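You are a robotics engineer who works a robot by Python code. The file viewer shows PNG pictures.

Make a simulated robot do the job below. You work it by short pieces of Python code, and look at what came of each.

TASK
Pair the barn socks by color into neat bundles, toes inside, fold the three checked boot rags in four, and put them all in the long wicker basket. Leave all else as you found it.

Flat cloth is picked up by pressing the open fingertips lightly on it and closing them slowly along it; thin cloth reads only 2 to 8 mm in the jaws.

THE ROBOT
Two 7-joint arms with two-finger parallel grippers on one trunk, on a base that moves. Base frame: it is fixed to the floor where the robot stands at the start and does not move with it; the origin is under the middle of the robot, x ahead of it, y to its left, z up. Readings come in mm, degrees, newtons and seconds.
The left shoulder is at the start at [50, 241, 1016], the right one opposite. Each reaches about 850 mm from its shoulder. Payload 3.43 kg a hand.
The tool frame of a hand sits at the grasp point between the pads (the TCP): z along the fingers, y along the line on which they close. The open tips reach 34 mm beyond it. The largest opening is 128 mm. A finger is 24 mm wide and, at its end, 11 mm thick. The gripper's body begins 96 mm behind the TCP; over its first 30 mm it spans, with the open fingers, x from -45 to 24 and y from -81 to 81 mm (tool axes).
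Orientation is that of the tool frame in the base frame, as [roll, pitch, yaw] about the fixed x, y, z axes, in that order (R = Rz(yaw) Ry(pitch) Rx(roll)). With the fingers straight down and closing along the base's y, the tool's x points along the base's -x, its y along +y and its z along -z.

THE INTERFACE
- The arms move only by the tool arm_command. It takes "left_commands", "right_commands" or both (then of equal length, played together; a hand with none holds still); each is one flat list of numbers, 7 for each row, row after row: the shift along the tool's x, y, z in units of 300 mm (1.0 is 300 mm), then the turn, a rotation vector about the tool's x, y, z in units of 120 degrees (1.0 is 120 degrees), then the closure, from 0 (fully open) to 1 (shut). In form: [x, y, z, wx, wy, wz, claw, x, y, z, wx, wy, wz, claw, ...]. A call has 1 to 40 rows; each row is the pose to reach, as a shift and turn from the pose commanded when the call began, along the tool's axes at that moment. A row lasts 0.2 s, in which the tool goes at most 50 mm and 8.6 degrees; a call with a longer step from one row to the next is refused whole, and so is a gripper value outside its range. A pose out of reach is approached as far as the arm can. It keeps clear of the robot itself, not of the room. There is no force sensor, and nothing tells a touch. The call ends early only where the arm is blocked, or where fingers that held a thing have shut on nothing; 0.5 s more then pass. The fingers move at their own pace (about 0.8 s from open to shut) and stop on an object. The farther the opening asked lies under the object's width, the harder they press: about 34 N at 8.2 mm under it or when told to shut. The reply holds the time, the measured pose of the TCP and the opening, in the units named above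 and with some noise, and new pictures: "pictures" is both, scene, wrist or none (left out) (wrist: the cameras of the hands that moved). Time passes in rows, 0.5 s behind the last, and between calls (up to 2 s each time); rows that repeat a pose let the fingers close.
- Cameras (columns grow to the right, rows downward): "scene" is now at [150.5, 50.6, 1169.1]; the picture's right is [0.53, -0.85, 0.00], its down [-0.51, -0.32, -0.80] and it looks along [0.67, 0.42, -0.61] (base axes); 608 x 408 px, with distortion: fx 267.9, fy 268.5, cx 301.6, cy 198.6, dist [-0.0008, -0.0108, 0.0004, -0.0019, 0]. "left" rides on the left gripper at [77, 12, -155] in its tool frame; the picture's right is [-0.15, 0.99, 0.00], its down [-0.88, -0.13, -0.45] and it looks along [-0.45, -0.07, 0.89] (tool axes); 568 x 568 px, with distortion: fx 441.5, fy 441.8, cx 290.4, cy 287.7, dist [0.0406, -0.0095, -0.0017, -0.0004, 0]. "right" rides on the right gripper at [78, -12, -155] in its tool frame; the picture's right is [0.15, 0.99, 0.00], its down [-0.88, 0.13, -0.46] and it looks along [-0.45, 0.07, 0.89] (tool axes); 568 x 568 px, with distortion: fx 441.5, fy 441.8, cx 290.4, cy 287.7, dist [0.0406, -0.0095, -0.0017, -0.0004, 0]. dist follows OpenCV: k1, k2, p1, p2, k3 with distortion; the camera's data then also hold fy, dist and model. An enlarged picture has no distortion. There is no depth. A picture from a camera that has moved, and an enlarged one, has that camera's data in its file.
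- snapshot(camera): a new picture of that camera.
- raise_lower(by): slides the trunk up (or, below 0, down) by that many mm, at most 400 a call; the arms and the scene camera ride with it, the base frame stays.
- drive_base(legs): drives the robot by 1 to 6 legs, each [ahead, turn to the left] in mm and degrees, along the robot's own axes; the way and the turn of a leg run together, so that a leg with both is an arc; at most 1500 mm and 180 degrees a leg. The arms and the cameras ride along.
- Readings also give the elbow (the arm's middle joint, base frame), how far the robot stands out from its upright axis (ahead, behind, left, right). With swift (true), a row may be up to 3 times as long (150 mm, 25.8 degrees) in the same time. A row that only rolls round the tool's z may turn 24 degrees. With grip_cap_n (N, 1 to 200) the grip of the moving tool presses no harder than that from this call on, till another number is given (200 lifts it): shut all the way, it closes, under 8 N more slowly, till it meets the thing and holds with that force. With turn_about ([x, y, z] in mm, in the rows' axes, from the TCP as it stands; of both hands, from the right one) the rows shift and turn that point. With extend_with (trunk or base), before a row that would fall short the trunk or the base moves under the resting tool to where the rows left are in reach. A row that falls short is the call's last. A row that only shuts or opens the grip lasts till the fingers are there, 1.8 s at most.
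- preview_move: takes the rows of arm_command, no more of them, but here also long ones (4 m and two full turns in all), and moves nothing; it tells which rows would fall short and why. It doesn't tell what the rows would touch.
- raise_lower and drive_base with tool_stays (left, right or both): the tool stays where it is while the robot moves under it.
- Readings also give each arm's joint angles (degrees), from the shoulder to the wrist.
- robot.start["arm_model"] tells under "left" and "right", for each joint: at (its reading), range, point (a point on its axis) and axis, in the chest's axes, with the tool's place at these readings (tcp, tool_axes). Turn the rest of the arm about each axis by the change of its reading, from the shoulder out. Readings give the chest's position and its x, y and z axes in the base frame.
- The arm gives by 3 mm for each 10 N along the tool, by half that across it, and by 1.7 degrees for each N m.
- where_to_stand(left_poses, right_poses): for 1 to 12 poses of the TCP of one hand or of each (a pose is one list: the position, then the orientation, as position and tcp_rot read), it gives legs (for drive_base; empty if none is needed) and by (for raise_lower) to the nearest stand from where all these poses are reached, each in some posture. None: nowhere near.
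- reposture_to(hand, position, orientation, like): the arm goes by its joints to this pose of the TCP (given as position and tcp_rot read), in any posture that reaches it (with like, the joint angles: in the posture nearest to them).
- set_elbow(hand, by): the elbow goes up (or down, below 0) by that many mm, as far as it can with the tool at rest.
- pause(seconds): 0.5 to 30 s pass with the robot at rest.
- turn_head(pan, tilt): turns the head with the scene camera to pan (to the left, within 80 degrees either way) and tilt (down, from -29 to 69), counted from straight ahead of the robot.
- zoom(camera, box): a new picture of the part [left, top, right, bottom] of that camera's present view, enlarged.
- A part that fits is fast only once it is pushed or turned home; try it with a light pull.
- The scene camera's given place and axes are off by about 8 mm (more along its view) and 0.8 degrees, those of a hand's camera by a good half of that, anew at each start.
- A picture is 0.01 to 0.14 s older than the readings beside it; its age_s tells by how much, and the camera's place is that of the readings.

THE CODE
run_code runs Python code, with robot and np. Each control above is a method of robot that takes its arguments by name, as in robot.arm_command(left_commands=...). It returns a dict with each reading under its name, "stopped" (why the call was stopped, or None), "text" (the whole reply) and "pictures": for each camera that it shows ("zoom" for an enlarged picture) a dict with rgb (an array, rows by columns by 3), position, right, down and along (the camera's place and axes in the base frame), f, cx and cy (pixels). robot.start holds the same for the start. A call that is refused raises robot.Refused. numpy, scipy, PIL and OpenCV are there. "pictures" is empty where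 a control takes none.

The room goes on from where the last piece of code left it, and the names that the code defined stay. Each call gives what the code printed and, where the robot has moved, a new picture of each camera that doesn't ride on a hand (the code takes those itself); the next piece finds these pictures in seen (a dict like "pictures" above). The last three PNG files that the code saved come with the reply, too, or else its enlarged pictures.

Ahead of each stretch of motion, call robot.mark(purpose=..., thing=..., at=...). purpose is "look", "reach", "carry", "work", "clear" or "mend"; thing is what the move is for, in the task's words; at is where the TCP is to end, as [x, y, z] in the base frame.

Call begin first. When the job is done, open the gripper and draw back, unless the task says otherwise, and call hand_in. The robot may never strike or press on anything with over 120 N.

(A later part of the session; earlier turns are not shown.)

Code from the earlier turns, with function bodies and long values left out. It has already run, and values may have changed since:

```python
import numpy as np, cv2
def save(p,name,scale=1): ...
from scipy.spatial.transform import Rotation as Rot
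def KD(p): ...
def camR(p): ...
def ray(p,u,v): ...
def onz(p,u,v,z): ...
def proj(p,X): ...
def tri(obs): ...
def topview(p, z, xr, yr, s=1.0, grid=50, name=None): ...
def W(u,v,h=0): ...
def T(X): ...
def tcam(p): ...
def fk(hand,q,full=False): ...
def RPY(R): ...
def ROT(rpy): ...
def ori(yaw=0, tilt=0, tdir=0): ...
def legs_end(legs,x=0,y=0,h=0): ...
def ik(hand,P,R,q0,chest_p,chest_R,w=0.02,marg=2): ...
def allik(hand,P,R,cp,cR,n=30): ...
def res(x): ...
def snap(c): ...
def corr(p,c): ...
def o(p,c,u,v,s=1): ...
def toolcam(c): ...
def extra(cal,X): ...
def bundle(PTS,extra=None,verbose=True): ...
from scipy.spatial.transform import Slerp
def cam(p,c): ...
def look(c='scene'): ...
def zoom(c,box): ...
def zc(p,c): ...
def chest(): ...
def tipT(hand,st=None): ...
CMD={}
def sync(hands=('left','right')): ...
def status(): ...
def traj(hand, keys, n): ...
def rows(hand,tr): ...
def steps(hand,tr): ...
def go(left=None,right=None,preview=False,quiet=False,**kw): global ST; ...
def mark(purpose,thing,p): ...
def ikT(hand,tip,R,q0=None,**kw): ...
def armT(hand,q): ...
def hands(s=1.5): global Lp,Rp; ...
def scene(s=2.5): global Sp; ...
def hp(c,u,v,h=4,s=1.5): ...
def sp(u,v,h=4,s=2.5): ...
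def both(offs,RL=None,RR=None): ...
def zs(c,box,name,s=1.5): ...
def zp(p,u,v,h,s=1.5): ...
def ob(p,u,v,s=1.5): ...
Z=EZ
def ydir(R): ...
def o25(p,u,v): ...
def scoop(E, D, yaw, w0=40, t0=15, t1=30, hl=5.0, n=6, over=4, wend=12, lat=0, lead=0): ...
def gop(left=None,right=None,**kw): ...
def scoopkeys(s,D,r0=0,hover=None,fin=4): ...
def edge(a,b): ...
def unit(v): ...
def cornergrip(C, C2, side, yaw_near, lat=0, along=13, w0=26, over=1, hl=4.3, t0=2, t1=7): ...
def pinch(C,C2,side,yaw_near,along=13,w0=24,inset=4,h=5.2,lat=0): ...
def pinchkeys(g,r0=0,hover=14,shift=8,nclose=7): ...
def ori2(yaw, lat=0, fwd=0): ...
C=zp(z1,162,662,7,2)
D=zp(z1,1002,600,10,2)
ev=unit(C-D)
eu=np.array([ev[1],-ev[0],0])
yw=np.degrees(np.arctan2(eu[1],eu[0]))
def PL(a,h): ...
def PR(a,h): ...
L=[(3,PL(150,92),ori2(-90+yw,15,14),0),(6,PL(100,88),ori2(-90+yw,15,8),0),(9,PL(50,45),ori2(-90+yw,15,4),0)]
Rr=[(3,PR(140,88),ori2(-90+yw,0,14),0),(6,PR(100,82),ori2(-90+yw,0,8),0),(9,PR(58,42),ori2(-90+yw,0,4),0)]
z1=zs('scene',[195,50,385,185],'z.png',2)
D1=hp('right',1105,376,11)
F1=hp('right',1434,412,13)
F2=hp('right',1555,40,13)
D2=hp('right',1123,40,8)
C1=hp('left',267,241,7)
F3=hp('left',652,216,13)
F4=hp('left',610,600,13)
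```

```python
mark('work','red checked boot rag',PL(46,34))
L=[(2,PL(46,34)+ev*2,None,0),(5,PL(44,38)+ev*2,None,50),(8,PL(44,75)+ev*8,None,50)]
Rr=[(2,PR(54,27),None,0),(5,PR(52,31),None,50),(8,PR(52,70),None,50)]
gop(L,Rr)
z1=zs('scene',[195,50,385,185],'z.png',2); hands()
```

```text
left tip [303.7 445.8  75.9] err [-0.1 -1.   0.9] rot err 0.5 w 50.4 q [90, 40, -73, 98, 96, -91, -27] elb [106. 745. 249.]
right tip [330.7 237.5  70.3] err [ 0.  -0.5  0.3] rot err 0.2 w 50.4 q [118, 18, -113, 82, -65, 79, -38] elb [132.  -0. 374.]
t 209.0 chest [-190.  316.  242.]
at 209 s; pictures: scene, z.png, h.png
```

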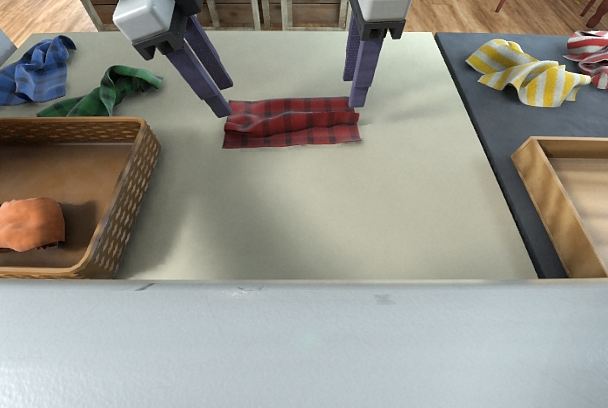

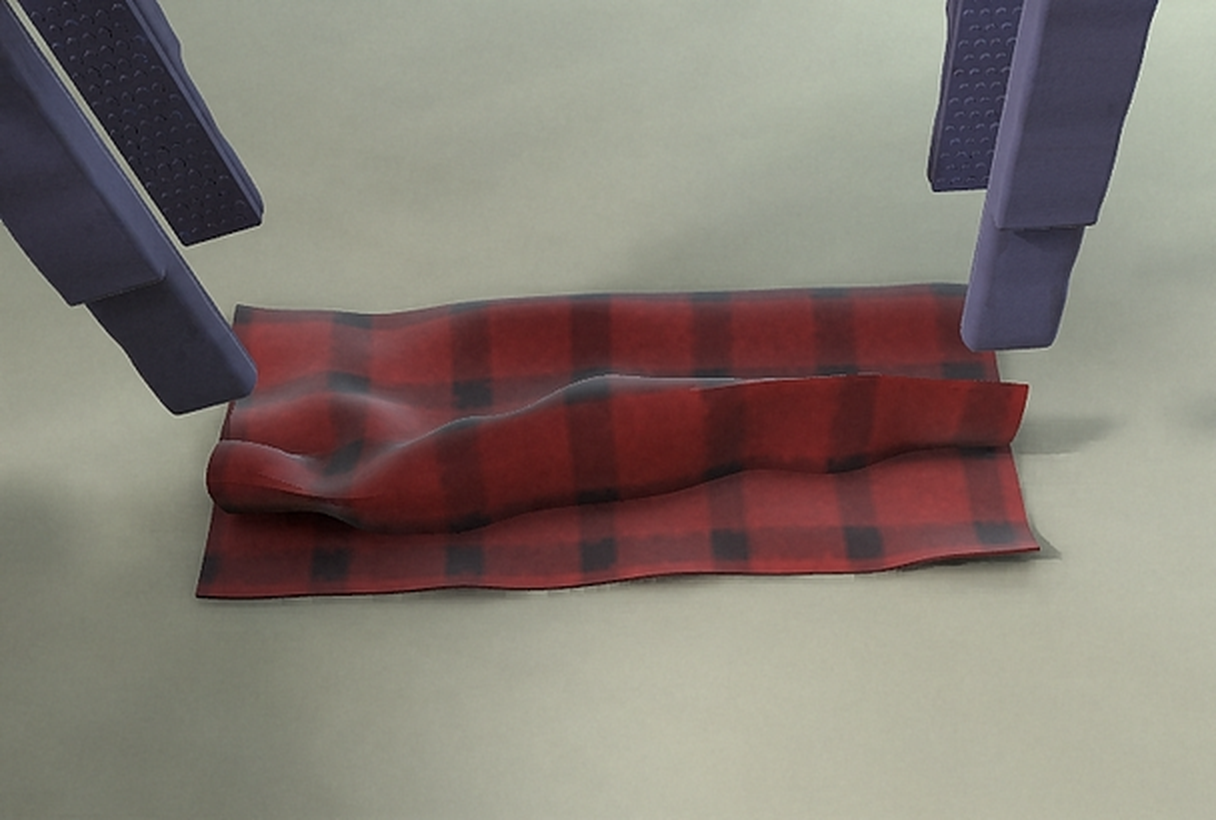

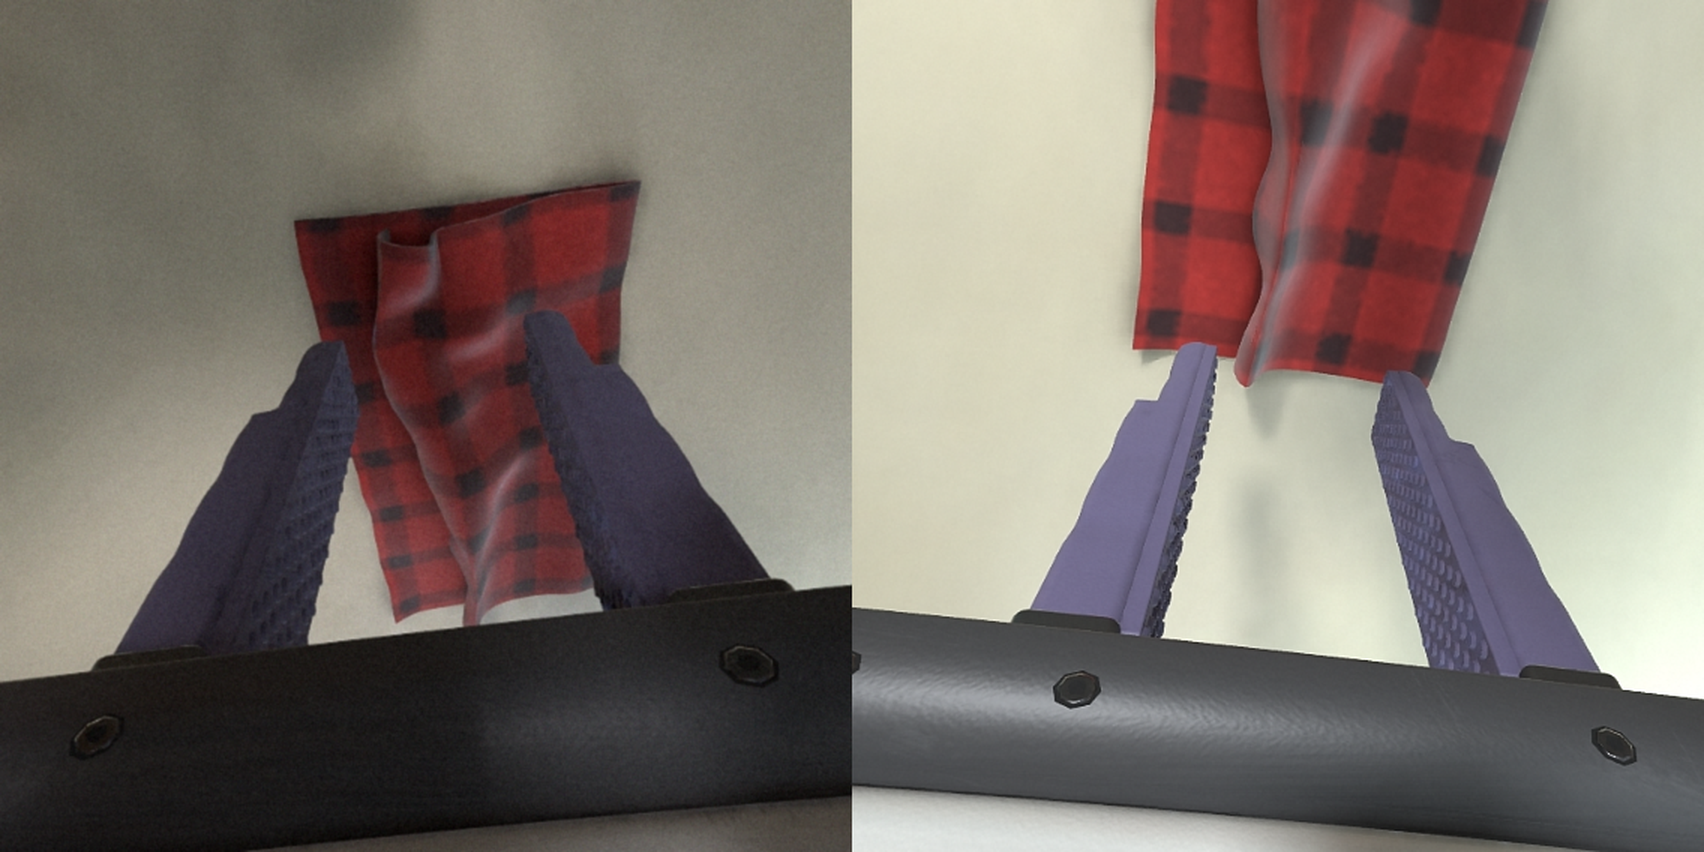

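```python
print(tri([ob(z1,1028,385,2),ob(Rp,1243-852,386,1.5)]))
print(tri([ob(z1,222,442,2),ob(Lp,386,232,1.5)]))
z2=zs('left',[200,110,360,270],'z2.png',1.5); z3=zs('right',[180,140,340,300],'z3.png',1.5)
```

```text
(array([317.1, 220.6,  34.2]), [0.2, 0.2])
(array([297.4, 459. ,  24.7]), [6.0, 6.0])
at 209 s; pictures: z2.png, z3.png
```

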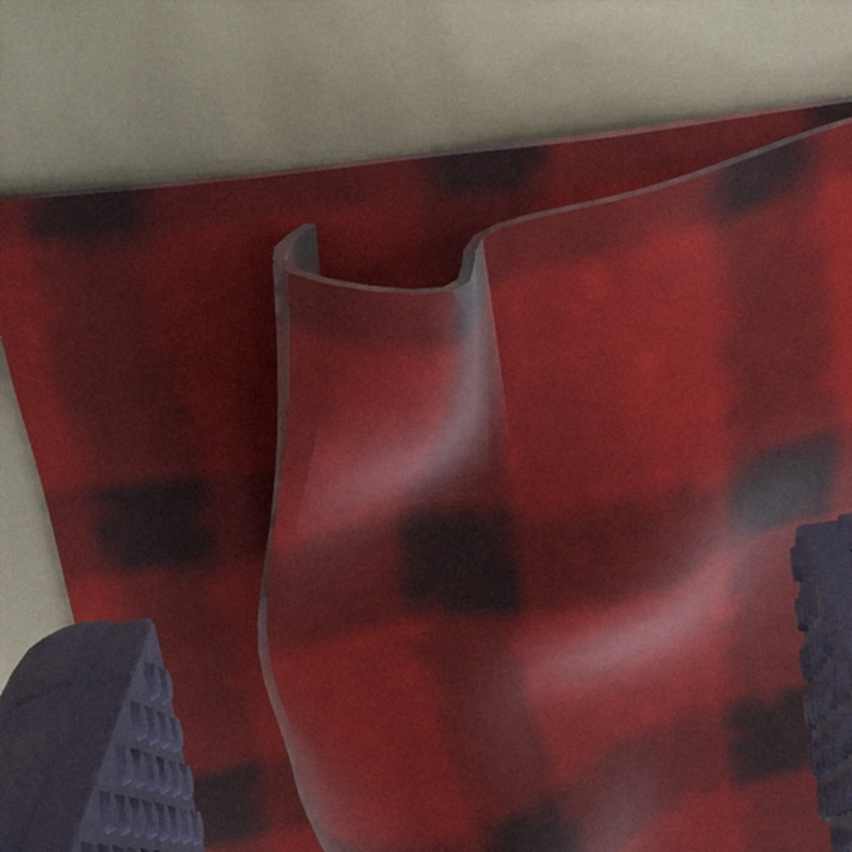

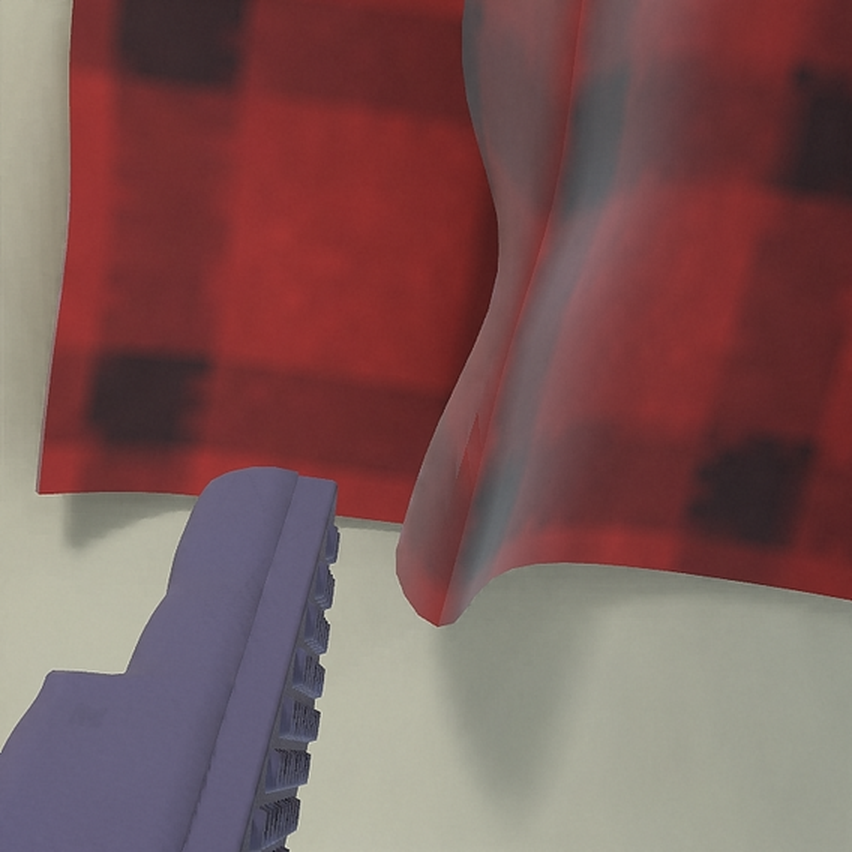

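```python
mark('mend','red checked boot rag',(306,446,13))
L=[(3,(306,446,26),ori2(-90+yw,15,3),44),(5,(306,446,13),None,44),(8,None,None,12),(9,None,None,0),(10,None,None,0)]
Rr=[(3,(320,236,28),ori2(-90+yw,0,3),40),(5,(320,236,13),None,40),(8,None,None,12),(9,None,None,0),(10,None,None,0)]
gop(L,Rr)
hands(); z1=zs('scene',[195,50,385,185],'z.png',2)
```

```text
left tip [305.5 445.   13.1] err [-0.5 -1.   0.1] rot err 0.5 w 3.2 q [84, 41, -77, 98, 91, -85, -29] elb [104. 747. 224.]
right tip [319.7 235.6  13.1] err [-0.3 -0.4  0.1] rot err 0.1 w 2.7 q [114, 18, -117, 86, -68, 73, -35] elb [140.  -4. 356.]
t 221.7 chest [-190.  316.  244.]
at 222 s; pictures: scene, h.png, z.png
```

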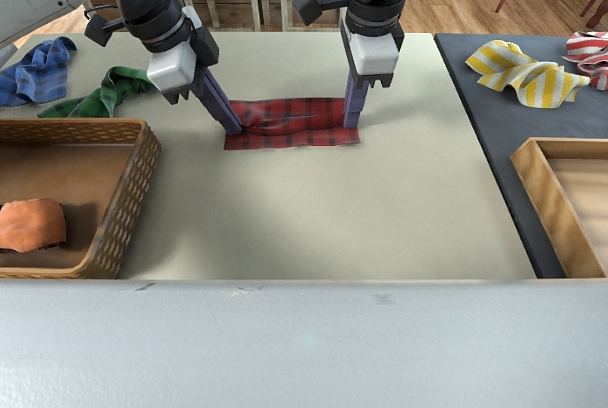

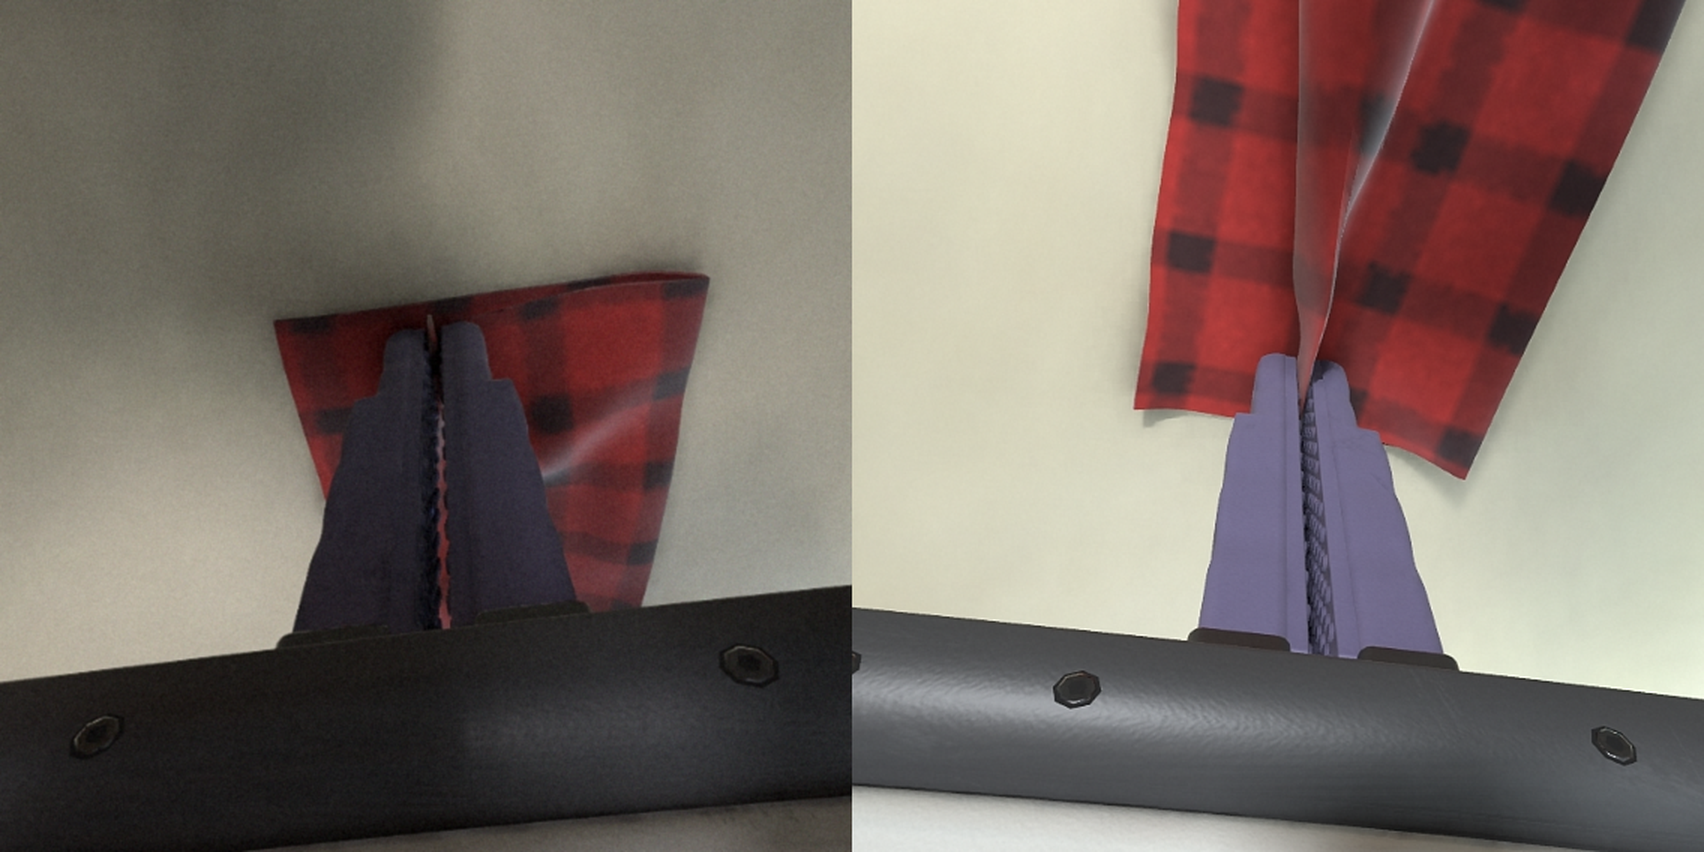

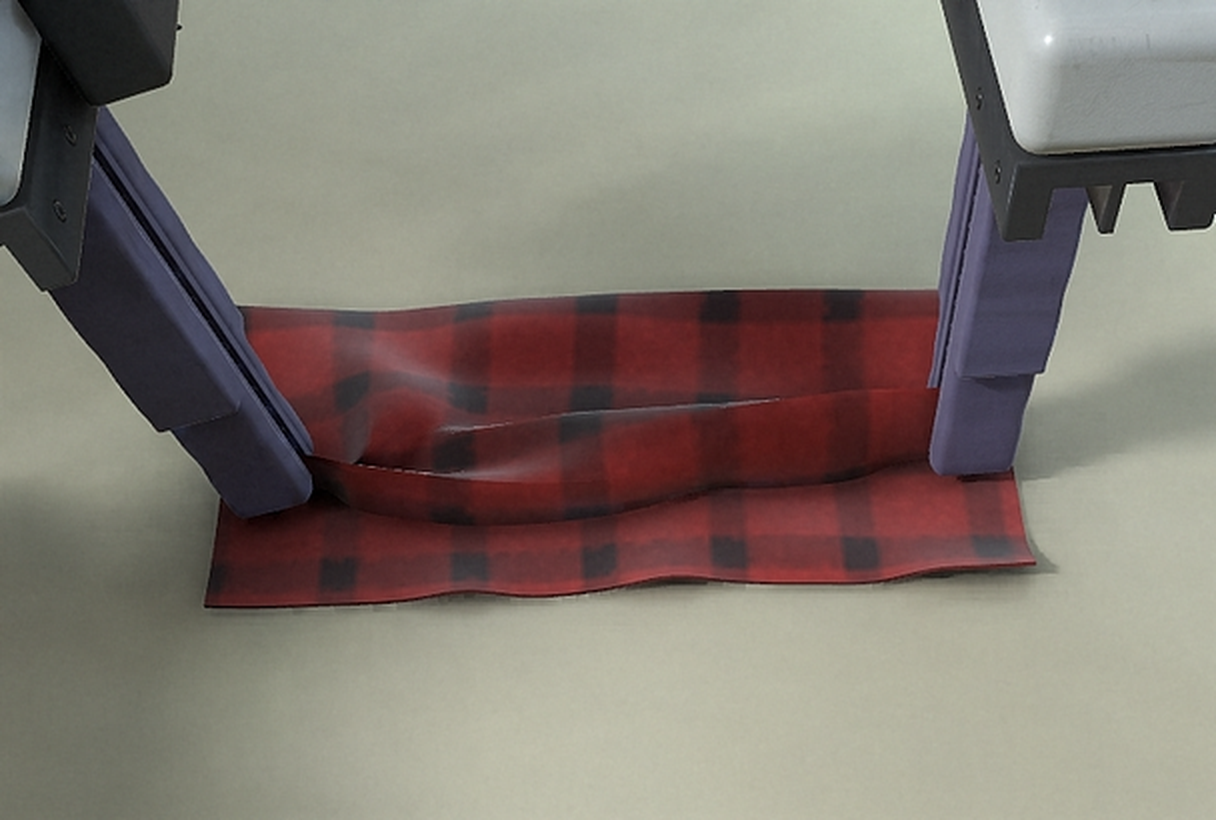

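```python
def PL(a,h): p=C+eu*a-ev*17; p[2]=h; return p
def PR(a,h): p=D+eu*a+ev*14; p[2]=h; return p
mark('mend','red checked boot rag',PL(205,20))
L=[(3,PL(70,65),ori2(-90+yw,15,3),0),(6,PL(125,82),ori2(-90+yw,15,4),0),(9,PL(180,52),ori2(-90+yw,15,6),0),(11,PL(202,20),ori2(-90+yw,15,8),0),(14,PL(218,22),None,60),(16,PL(222,40),None,60)]
Rr=[(3,PR(70,62),ori2(-90+yw,0,3),0),(6,PR(122,76),ori2(-90+yw,0,4),0),(9,PR(172,48),ori2(-90+yw,0,6),0),(11,PR(194,18),ori2(-90+yw,0,8),0),(14,PR(210,20),None,60),(16,PR(214,38),None,60)]
gop(L,Rr)
hands(); z1=zs('scene',[195,40,385,175],'z.png',2)
```

```text
Traceback (most recent call last):
  File "code96", line 6, in <module>
    gop(L,Rr)
    ~~~^^^^^^
  File "code59", line 8, in gop
    if 'every row is in reach' not in r['text']: raise RuntimeError(r['text'])
                                                 ^^^^^^^^^^^^^^^^^^^^^^^^^^^^^
RuntimeError: right hand would fall short: row 14, 15, 16 (row 14: the arm is stretched; short by 5.0 mm and 0.0 degrees; no clear posture reaches the last pose from here; it does with the base 100.0 mm ahead and 0.0 to the left; it does with the tool turned by [5.0, -14.0, 0.0] degrees about the base axes; with extend_with the robot looks for a place from which the rows are in reach)
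at 222 s; pictures: scene
```

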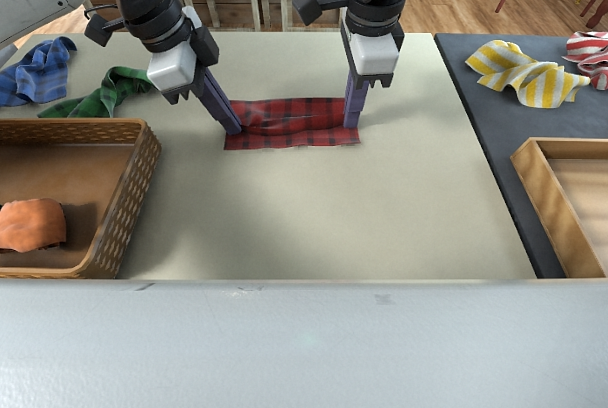

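```python
L=[(3,PL(70,65),ori2(-90+yw,15,3),0),(6,PL(125,82),ori2(-90+yw,15,4),0),(9,PL(180,52),ori2(-90+yw,15,8),0),(11,PL(202,20),ori2(-90+yw,15,11),0),(14,PL(218,24),ori2(-90+yw,15,14),60),(16,PL(220,40),ori2(-90+yw,15,16),60)]
Rr=[(3,PR(70,62),ori2(-90+yw,0,3),0),(6,PR(122,76),ori2(-90+yw,0,5),0),(9,PR(172,48),ori2(-90+yw,0,10),0),(11,PR(194,18),ori2(-90+yw,0,13),0),(14,PR(210,23),ori2(-90+yw,0,17),60),(16,PR(212,38),ori2(-90+yw,0,19),60)]
gop(L,Rr)
hands(); z1=zs('scene',[195,40,385,175],'z.png',2)
```

```text
left tip [478.4 464.9  40. ] err [-0.6  0.4  0. ] rot err 0.2 w 60.1 q [88, 26, -76, 62, 85, -78, -53] elb [143. 681. 237.]
right tip [490.3 251.3  37.9] err [ 0.2 -0.  -0.1] rot err 0.2 w 60.5 q [107, 4, -118, 50, -73, 68, -52] elb [162.  74. 324.]
t 225.4 chest [-190.  316.  242.]
at 225 s; pictures: scene, h.png, z.png
```

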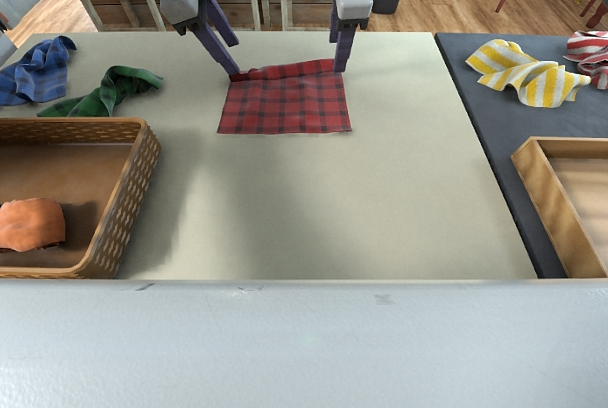

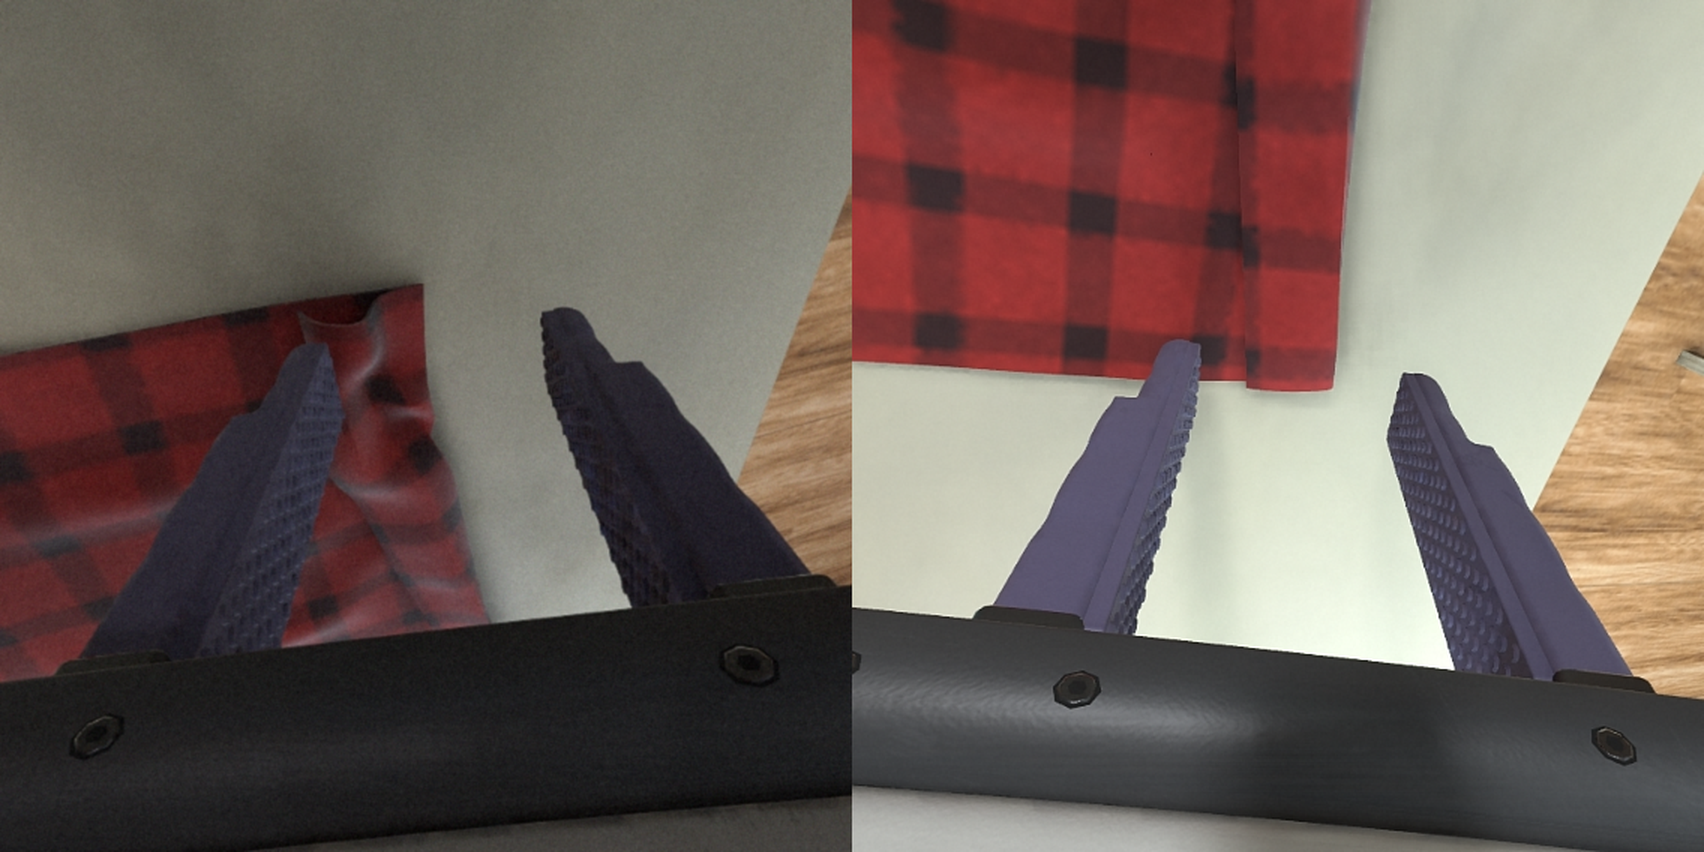

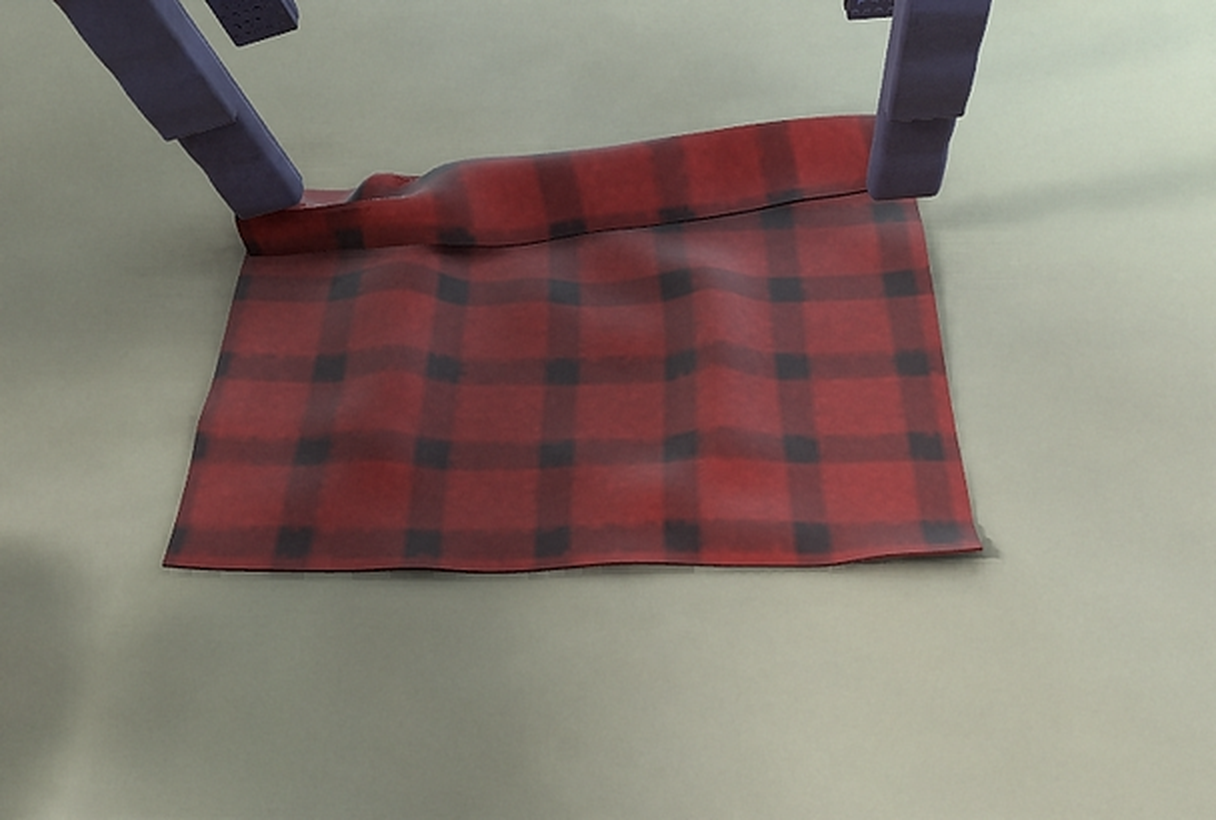

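```python
z2=zs('left',[160,150,340,330],'z2.png',1.5); z3=zs('right',[200,130,380,310],'z3.png',1.5)
print(tri([ob(z1,248,255,2),ob(Lp,299,312,1.5)]))
print(hp('left',423,284,9),hp('left',299,312,9))
print(hp('right',1247,386,10),hp('right',1335,388,15),hp('right',1335,388,25), hp('right',900,364,7))
print(zp(z1,163,566,7,2),zp(z1,982,548,10,2), zp(z1,868,190,9,2),zp(z1,868,190,15,2),zp(z1,868,115,15,2),zp(z1,868,115,25,2))
print(tri([ob(z1,785,197,2),ob(Rp,1250-852,248,1.5)]),tri([ob(z1,675,215,2),ob(Rp,1243-852,103,1.5)]))
```

```text
(array([445. , 472.2,   5.4]), [0.7, 0.7])
[484.5 474.3   9. ] [445.2 473.6   9. ]
[483.8 239.6  10. ] [514.5 244.   15. ] [508.9 248.5  25. ] [380.2 235.8   7. ]
[295.9 476.7   7. ] [301.1 231.3  10. ] [475.7 256.    9. ] [466.8 257.1  15. ] [510.8 254.7  15. ] [494.7 256.6  25. ]
(array([475.7, 285.3,   6.3]), [0.0, 0.0]) (array([464.9, 324.3,   6.7]), [0.1, 0.1])
at 225 s; pictures: z2.png, z3.png
```

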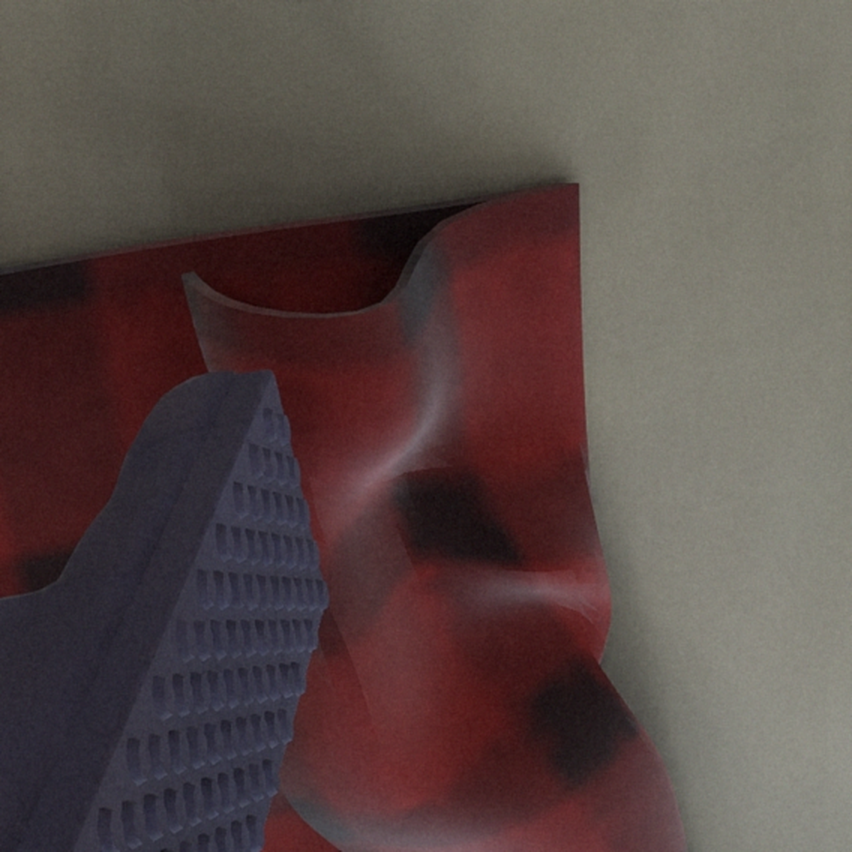

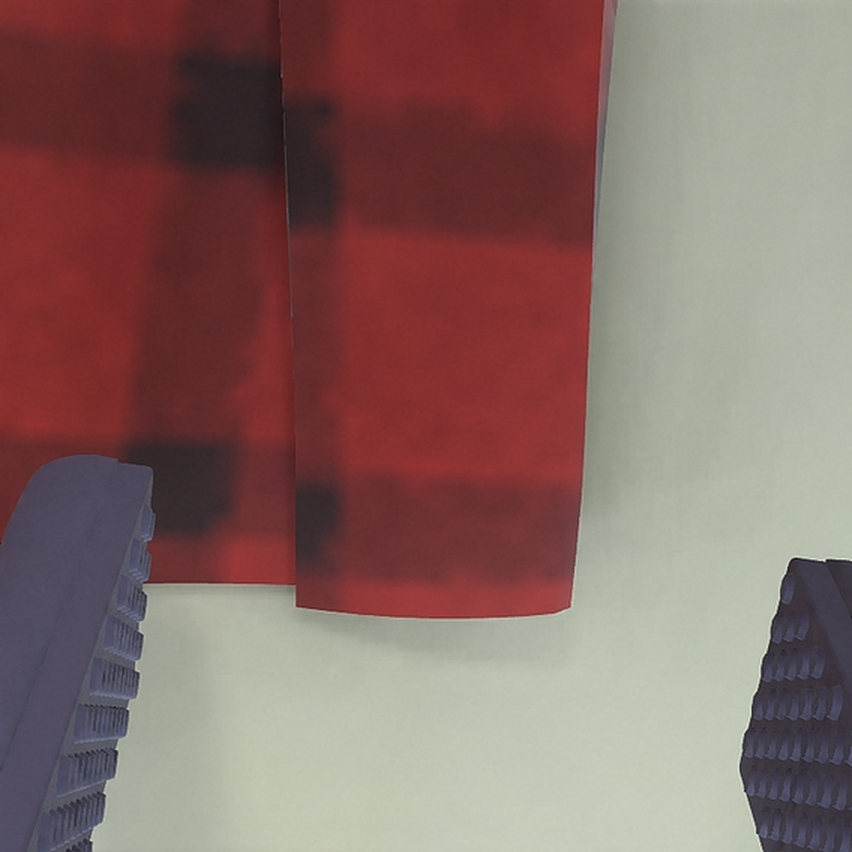

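```python
C=zp(z1,163,566,7,2); D=zp(z1,982,548,10,2)
def dpinch(C,b,yaw_near,w0=42,inset=3,h=5.6):
    b=unit(np.array([b[0],b[1],0.])); y=np.degrees(np.arctan2(b[1],b[0]))-90
    y=min((y+180*k for k in range(-3,4)),key=lambda a:abs(a-yaw_near))
    return np.array([C[0],C[1],h])+b*(inset+w0/2),ori(y),w0,b,y
gl=dpinch(C,(1,-1),-135); gr=dpinch(D,(1,1),-45); print(gl[0],gl[4],gr[0],gr[4])
# preview the whole way: pinch, lift, lay toward me, fold away
def full(g,s):
    p,R,w,b,y=g; v=p[1]
    return [(4,(400,v,60),None,w),(9,p+Z*35,R,w),(11,p,R,w),(20,(330,v,260),R,0),(24,(270,v,190),R,0),(30,(130,v,50),R,0),(36,(330,v,30),R,0)]
r=go(full(gl,1),full(gr,-1),preview=True)
```

```text
[312.87 459.73   5.6 ] -135.0 [318.07 248.27   5.6 ] -45.0
{'left': (43.9, 10.6), 'right': (43.9, 8.8)}
every row is in reach
at 225 s; pictures: scene
```

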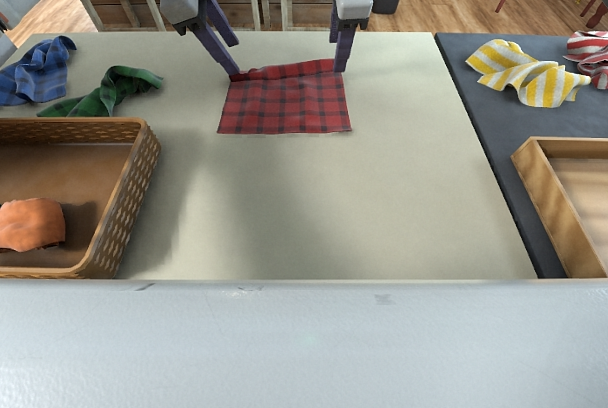

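```python
mark('reach','red checked boot rag',gl[0])
gop([(3,(410,468,62),Slerp([0,1],Rot.from_matrix([CMD['left'][1],gl[1]]))(0.4).as_matrix(),50),(8,gl[0]+Z*28,gl[1],42)],
    [(3,(420,250,62),Slerp([0,1],Rot.from_matrix([CMD['right'][1],gr[1]]))(0.4).as_matrix(),50),(8,gr[0]+Z*28,gr[1],42)])
hands(); scene()
```

```text
left tip [312.6 458.5  33.6] err [-0.3 -1.3  0. ] rot err 0.5 w 41.0 q [92, 30, -81, 88, 91, -100, -77] elb [137. 696. 253.]
right tip [318.2 248.6  33.7] err [0.1 0.3 0.1] rot err 0.2 w 43.3 q [112, 17, -112, 81, -66, 79, -77] elb [145.   7. 351.]
t 227.6 chest [-190.  316.  243.]
at 228 s; pictures: scene, h.png, s.png
```

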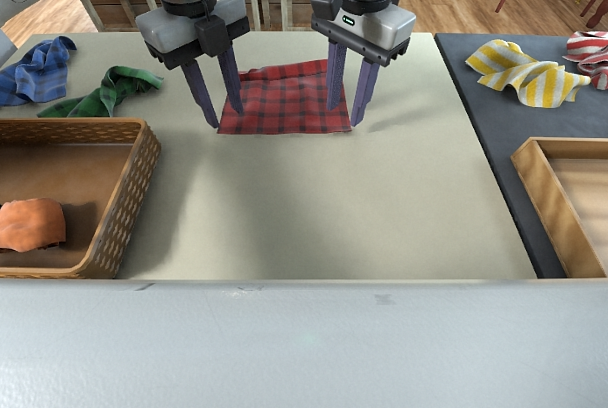

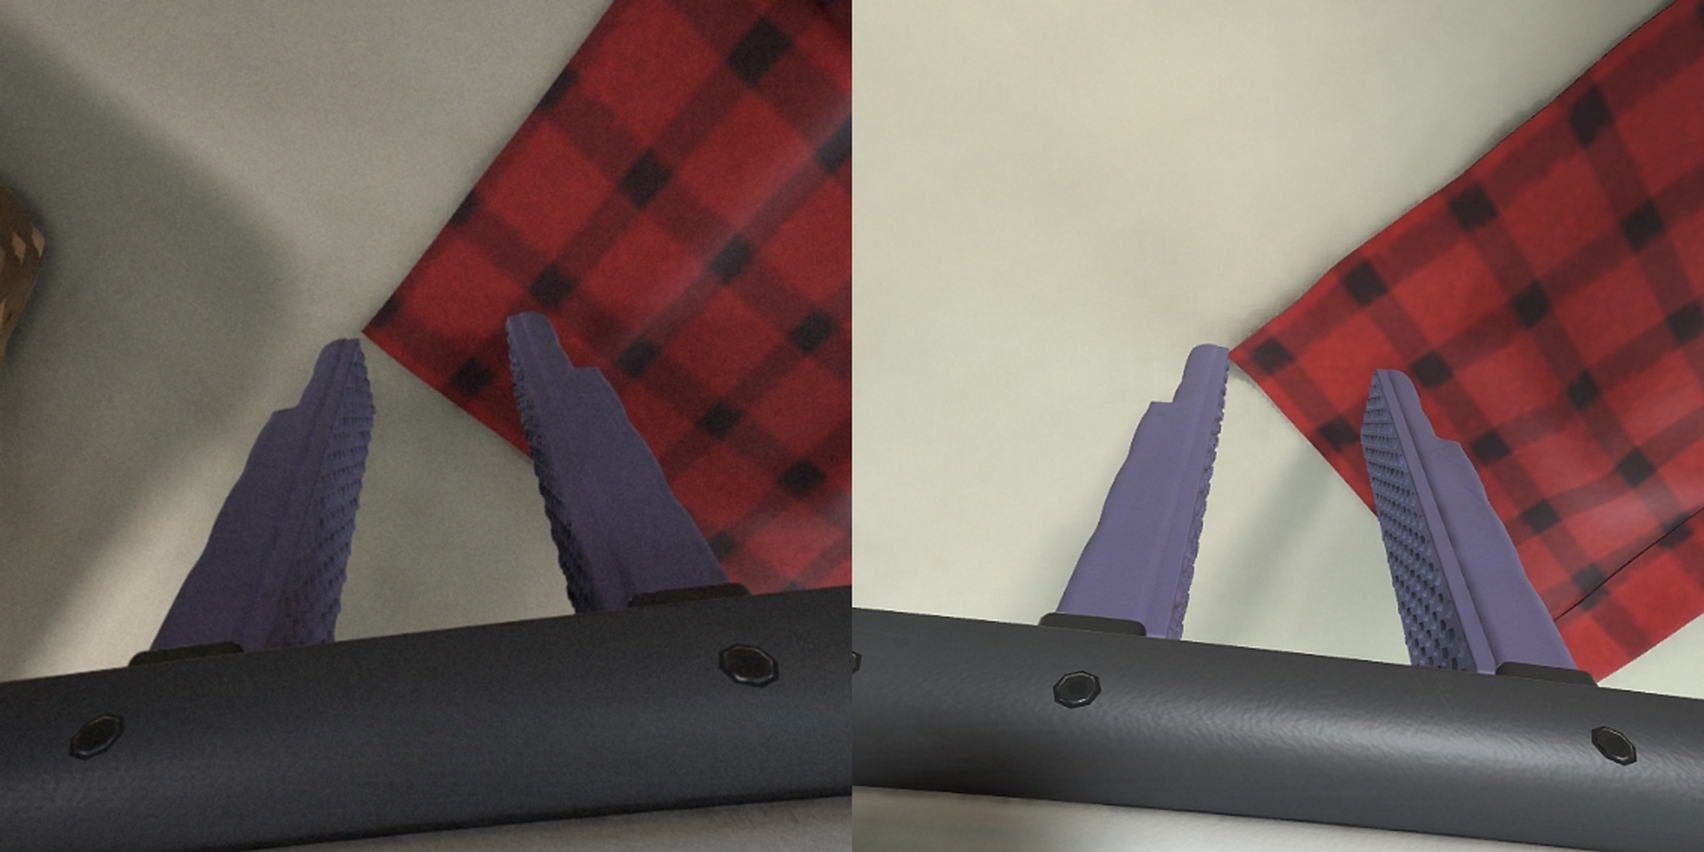

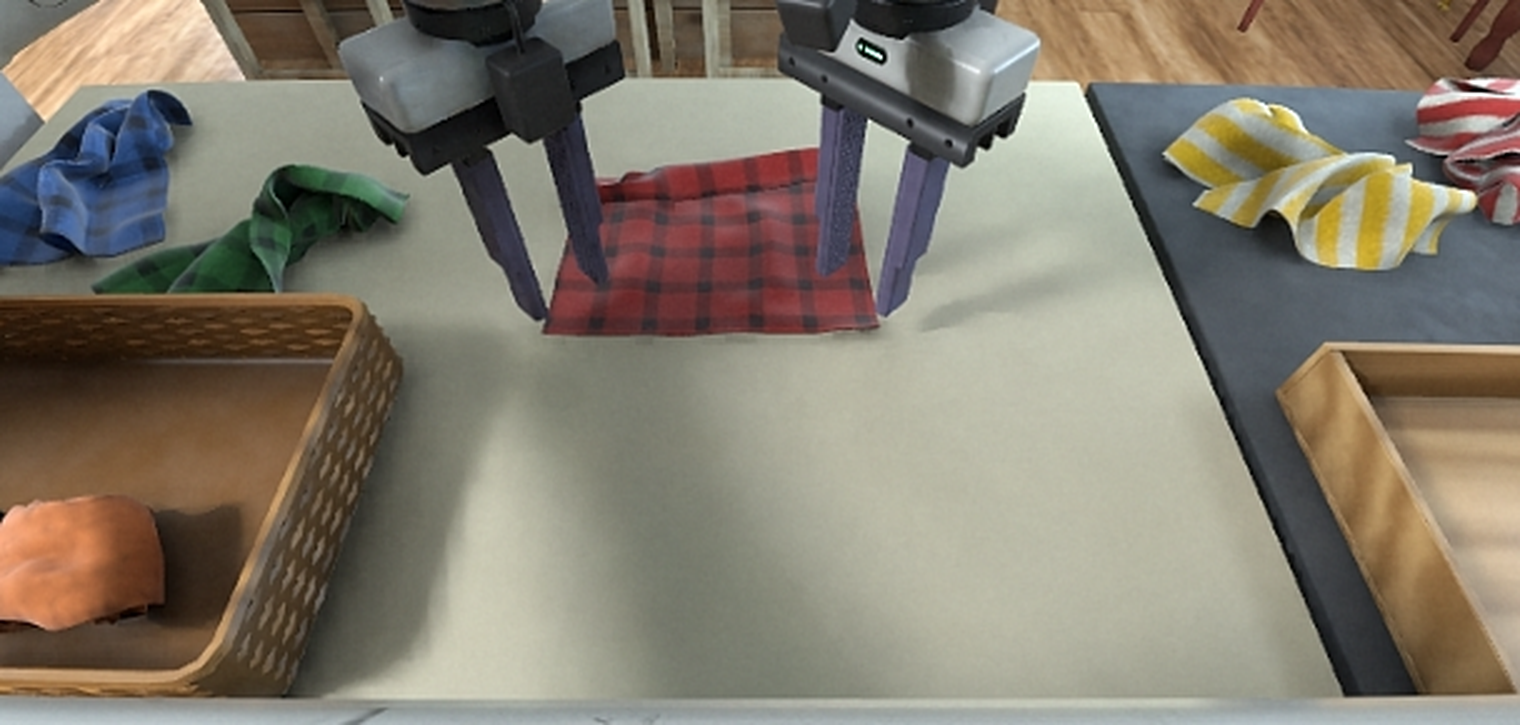

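```python
C=hp('left',361,331,7); D=hp('right',1229,355,10); print(C,D)
gl=dpinch(C,(1,-1),-135,w0=42,inset=4); gr=dpinch(D,(1,1),-45,w0=42,inset=3)
def dkeys(g,r0=0,n=7,sh=0.9):
    p,R,w,b,y=g
    k=[(r0+2,p+Z*5,R,w),(r0+3,p,R,w),(r0+4,p,R,w)]
    for i in range(1,n+1):
        wi=w+(13-w)*i/n; k.append((r0+4+i,p+b*sh*(w-wi)/2,R,wi))
    k+=[(r0+5+n,p+b*sh*(w-5)/2,R,0),(r0+6+n,p+b*sh*(w-3)/2,None,0)]
    return k
mark('reach','red checked boot rag',gl[0])
kl=dkeys(gl); kr=dkeys(gr)
kl.append((kl[-1][0]+2,kl[-1][1]+Z*20,None,0)); kr.append((kr[-1][0]+2,kr[-1][1]+Z*20,None,0))
gop(kl,kr)
hands(); z1=zs('scene',[195,40,385,175],'z.png',2)
```

```text
[299.6 480.3   7. ] [301.6 232.5  10. ]
left tip [329.1 449.3  25.7] err [-0.6 -0.9  0.1] rot err 0.2 w 2.6 q [91, 27, -82, 82, 90, -98, -80] elb [144. 682. 252.]
right tip [330.9 261.9  25.7] err [-0.1  0.   0.1] rot err 0.1 w 1.6 q [110, 13, -112, 76, -67, 80, -78] elb [153.  24. 341.]
t 231.0 chest [-190.  316.  243.]
at 231 s; pictures: scene, h.png, z.png
```

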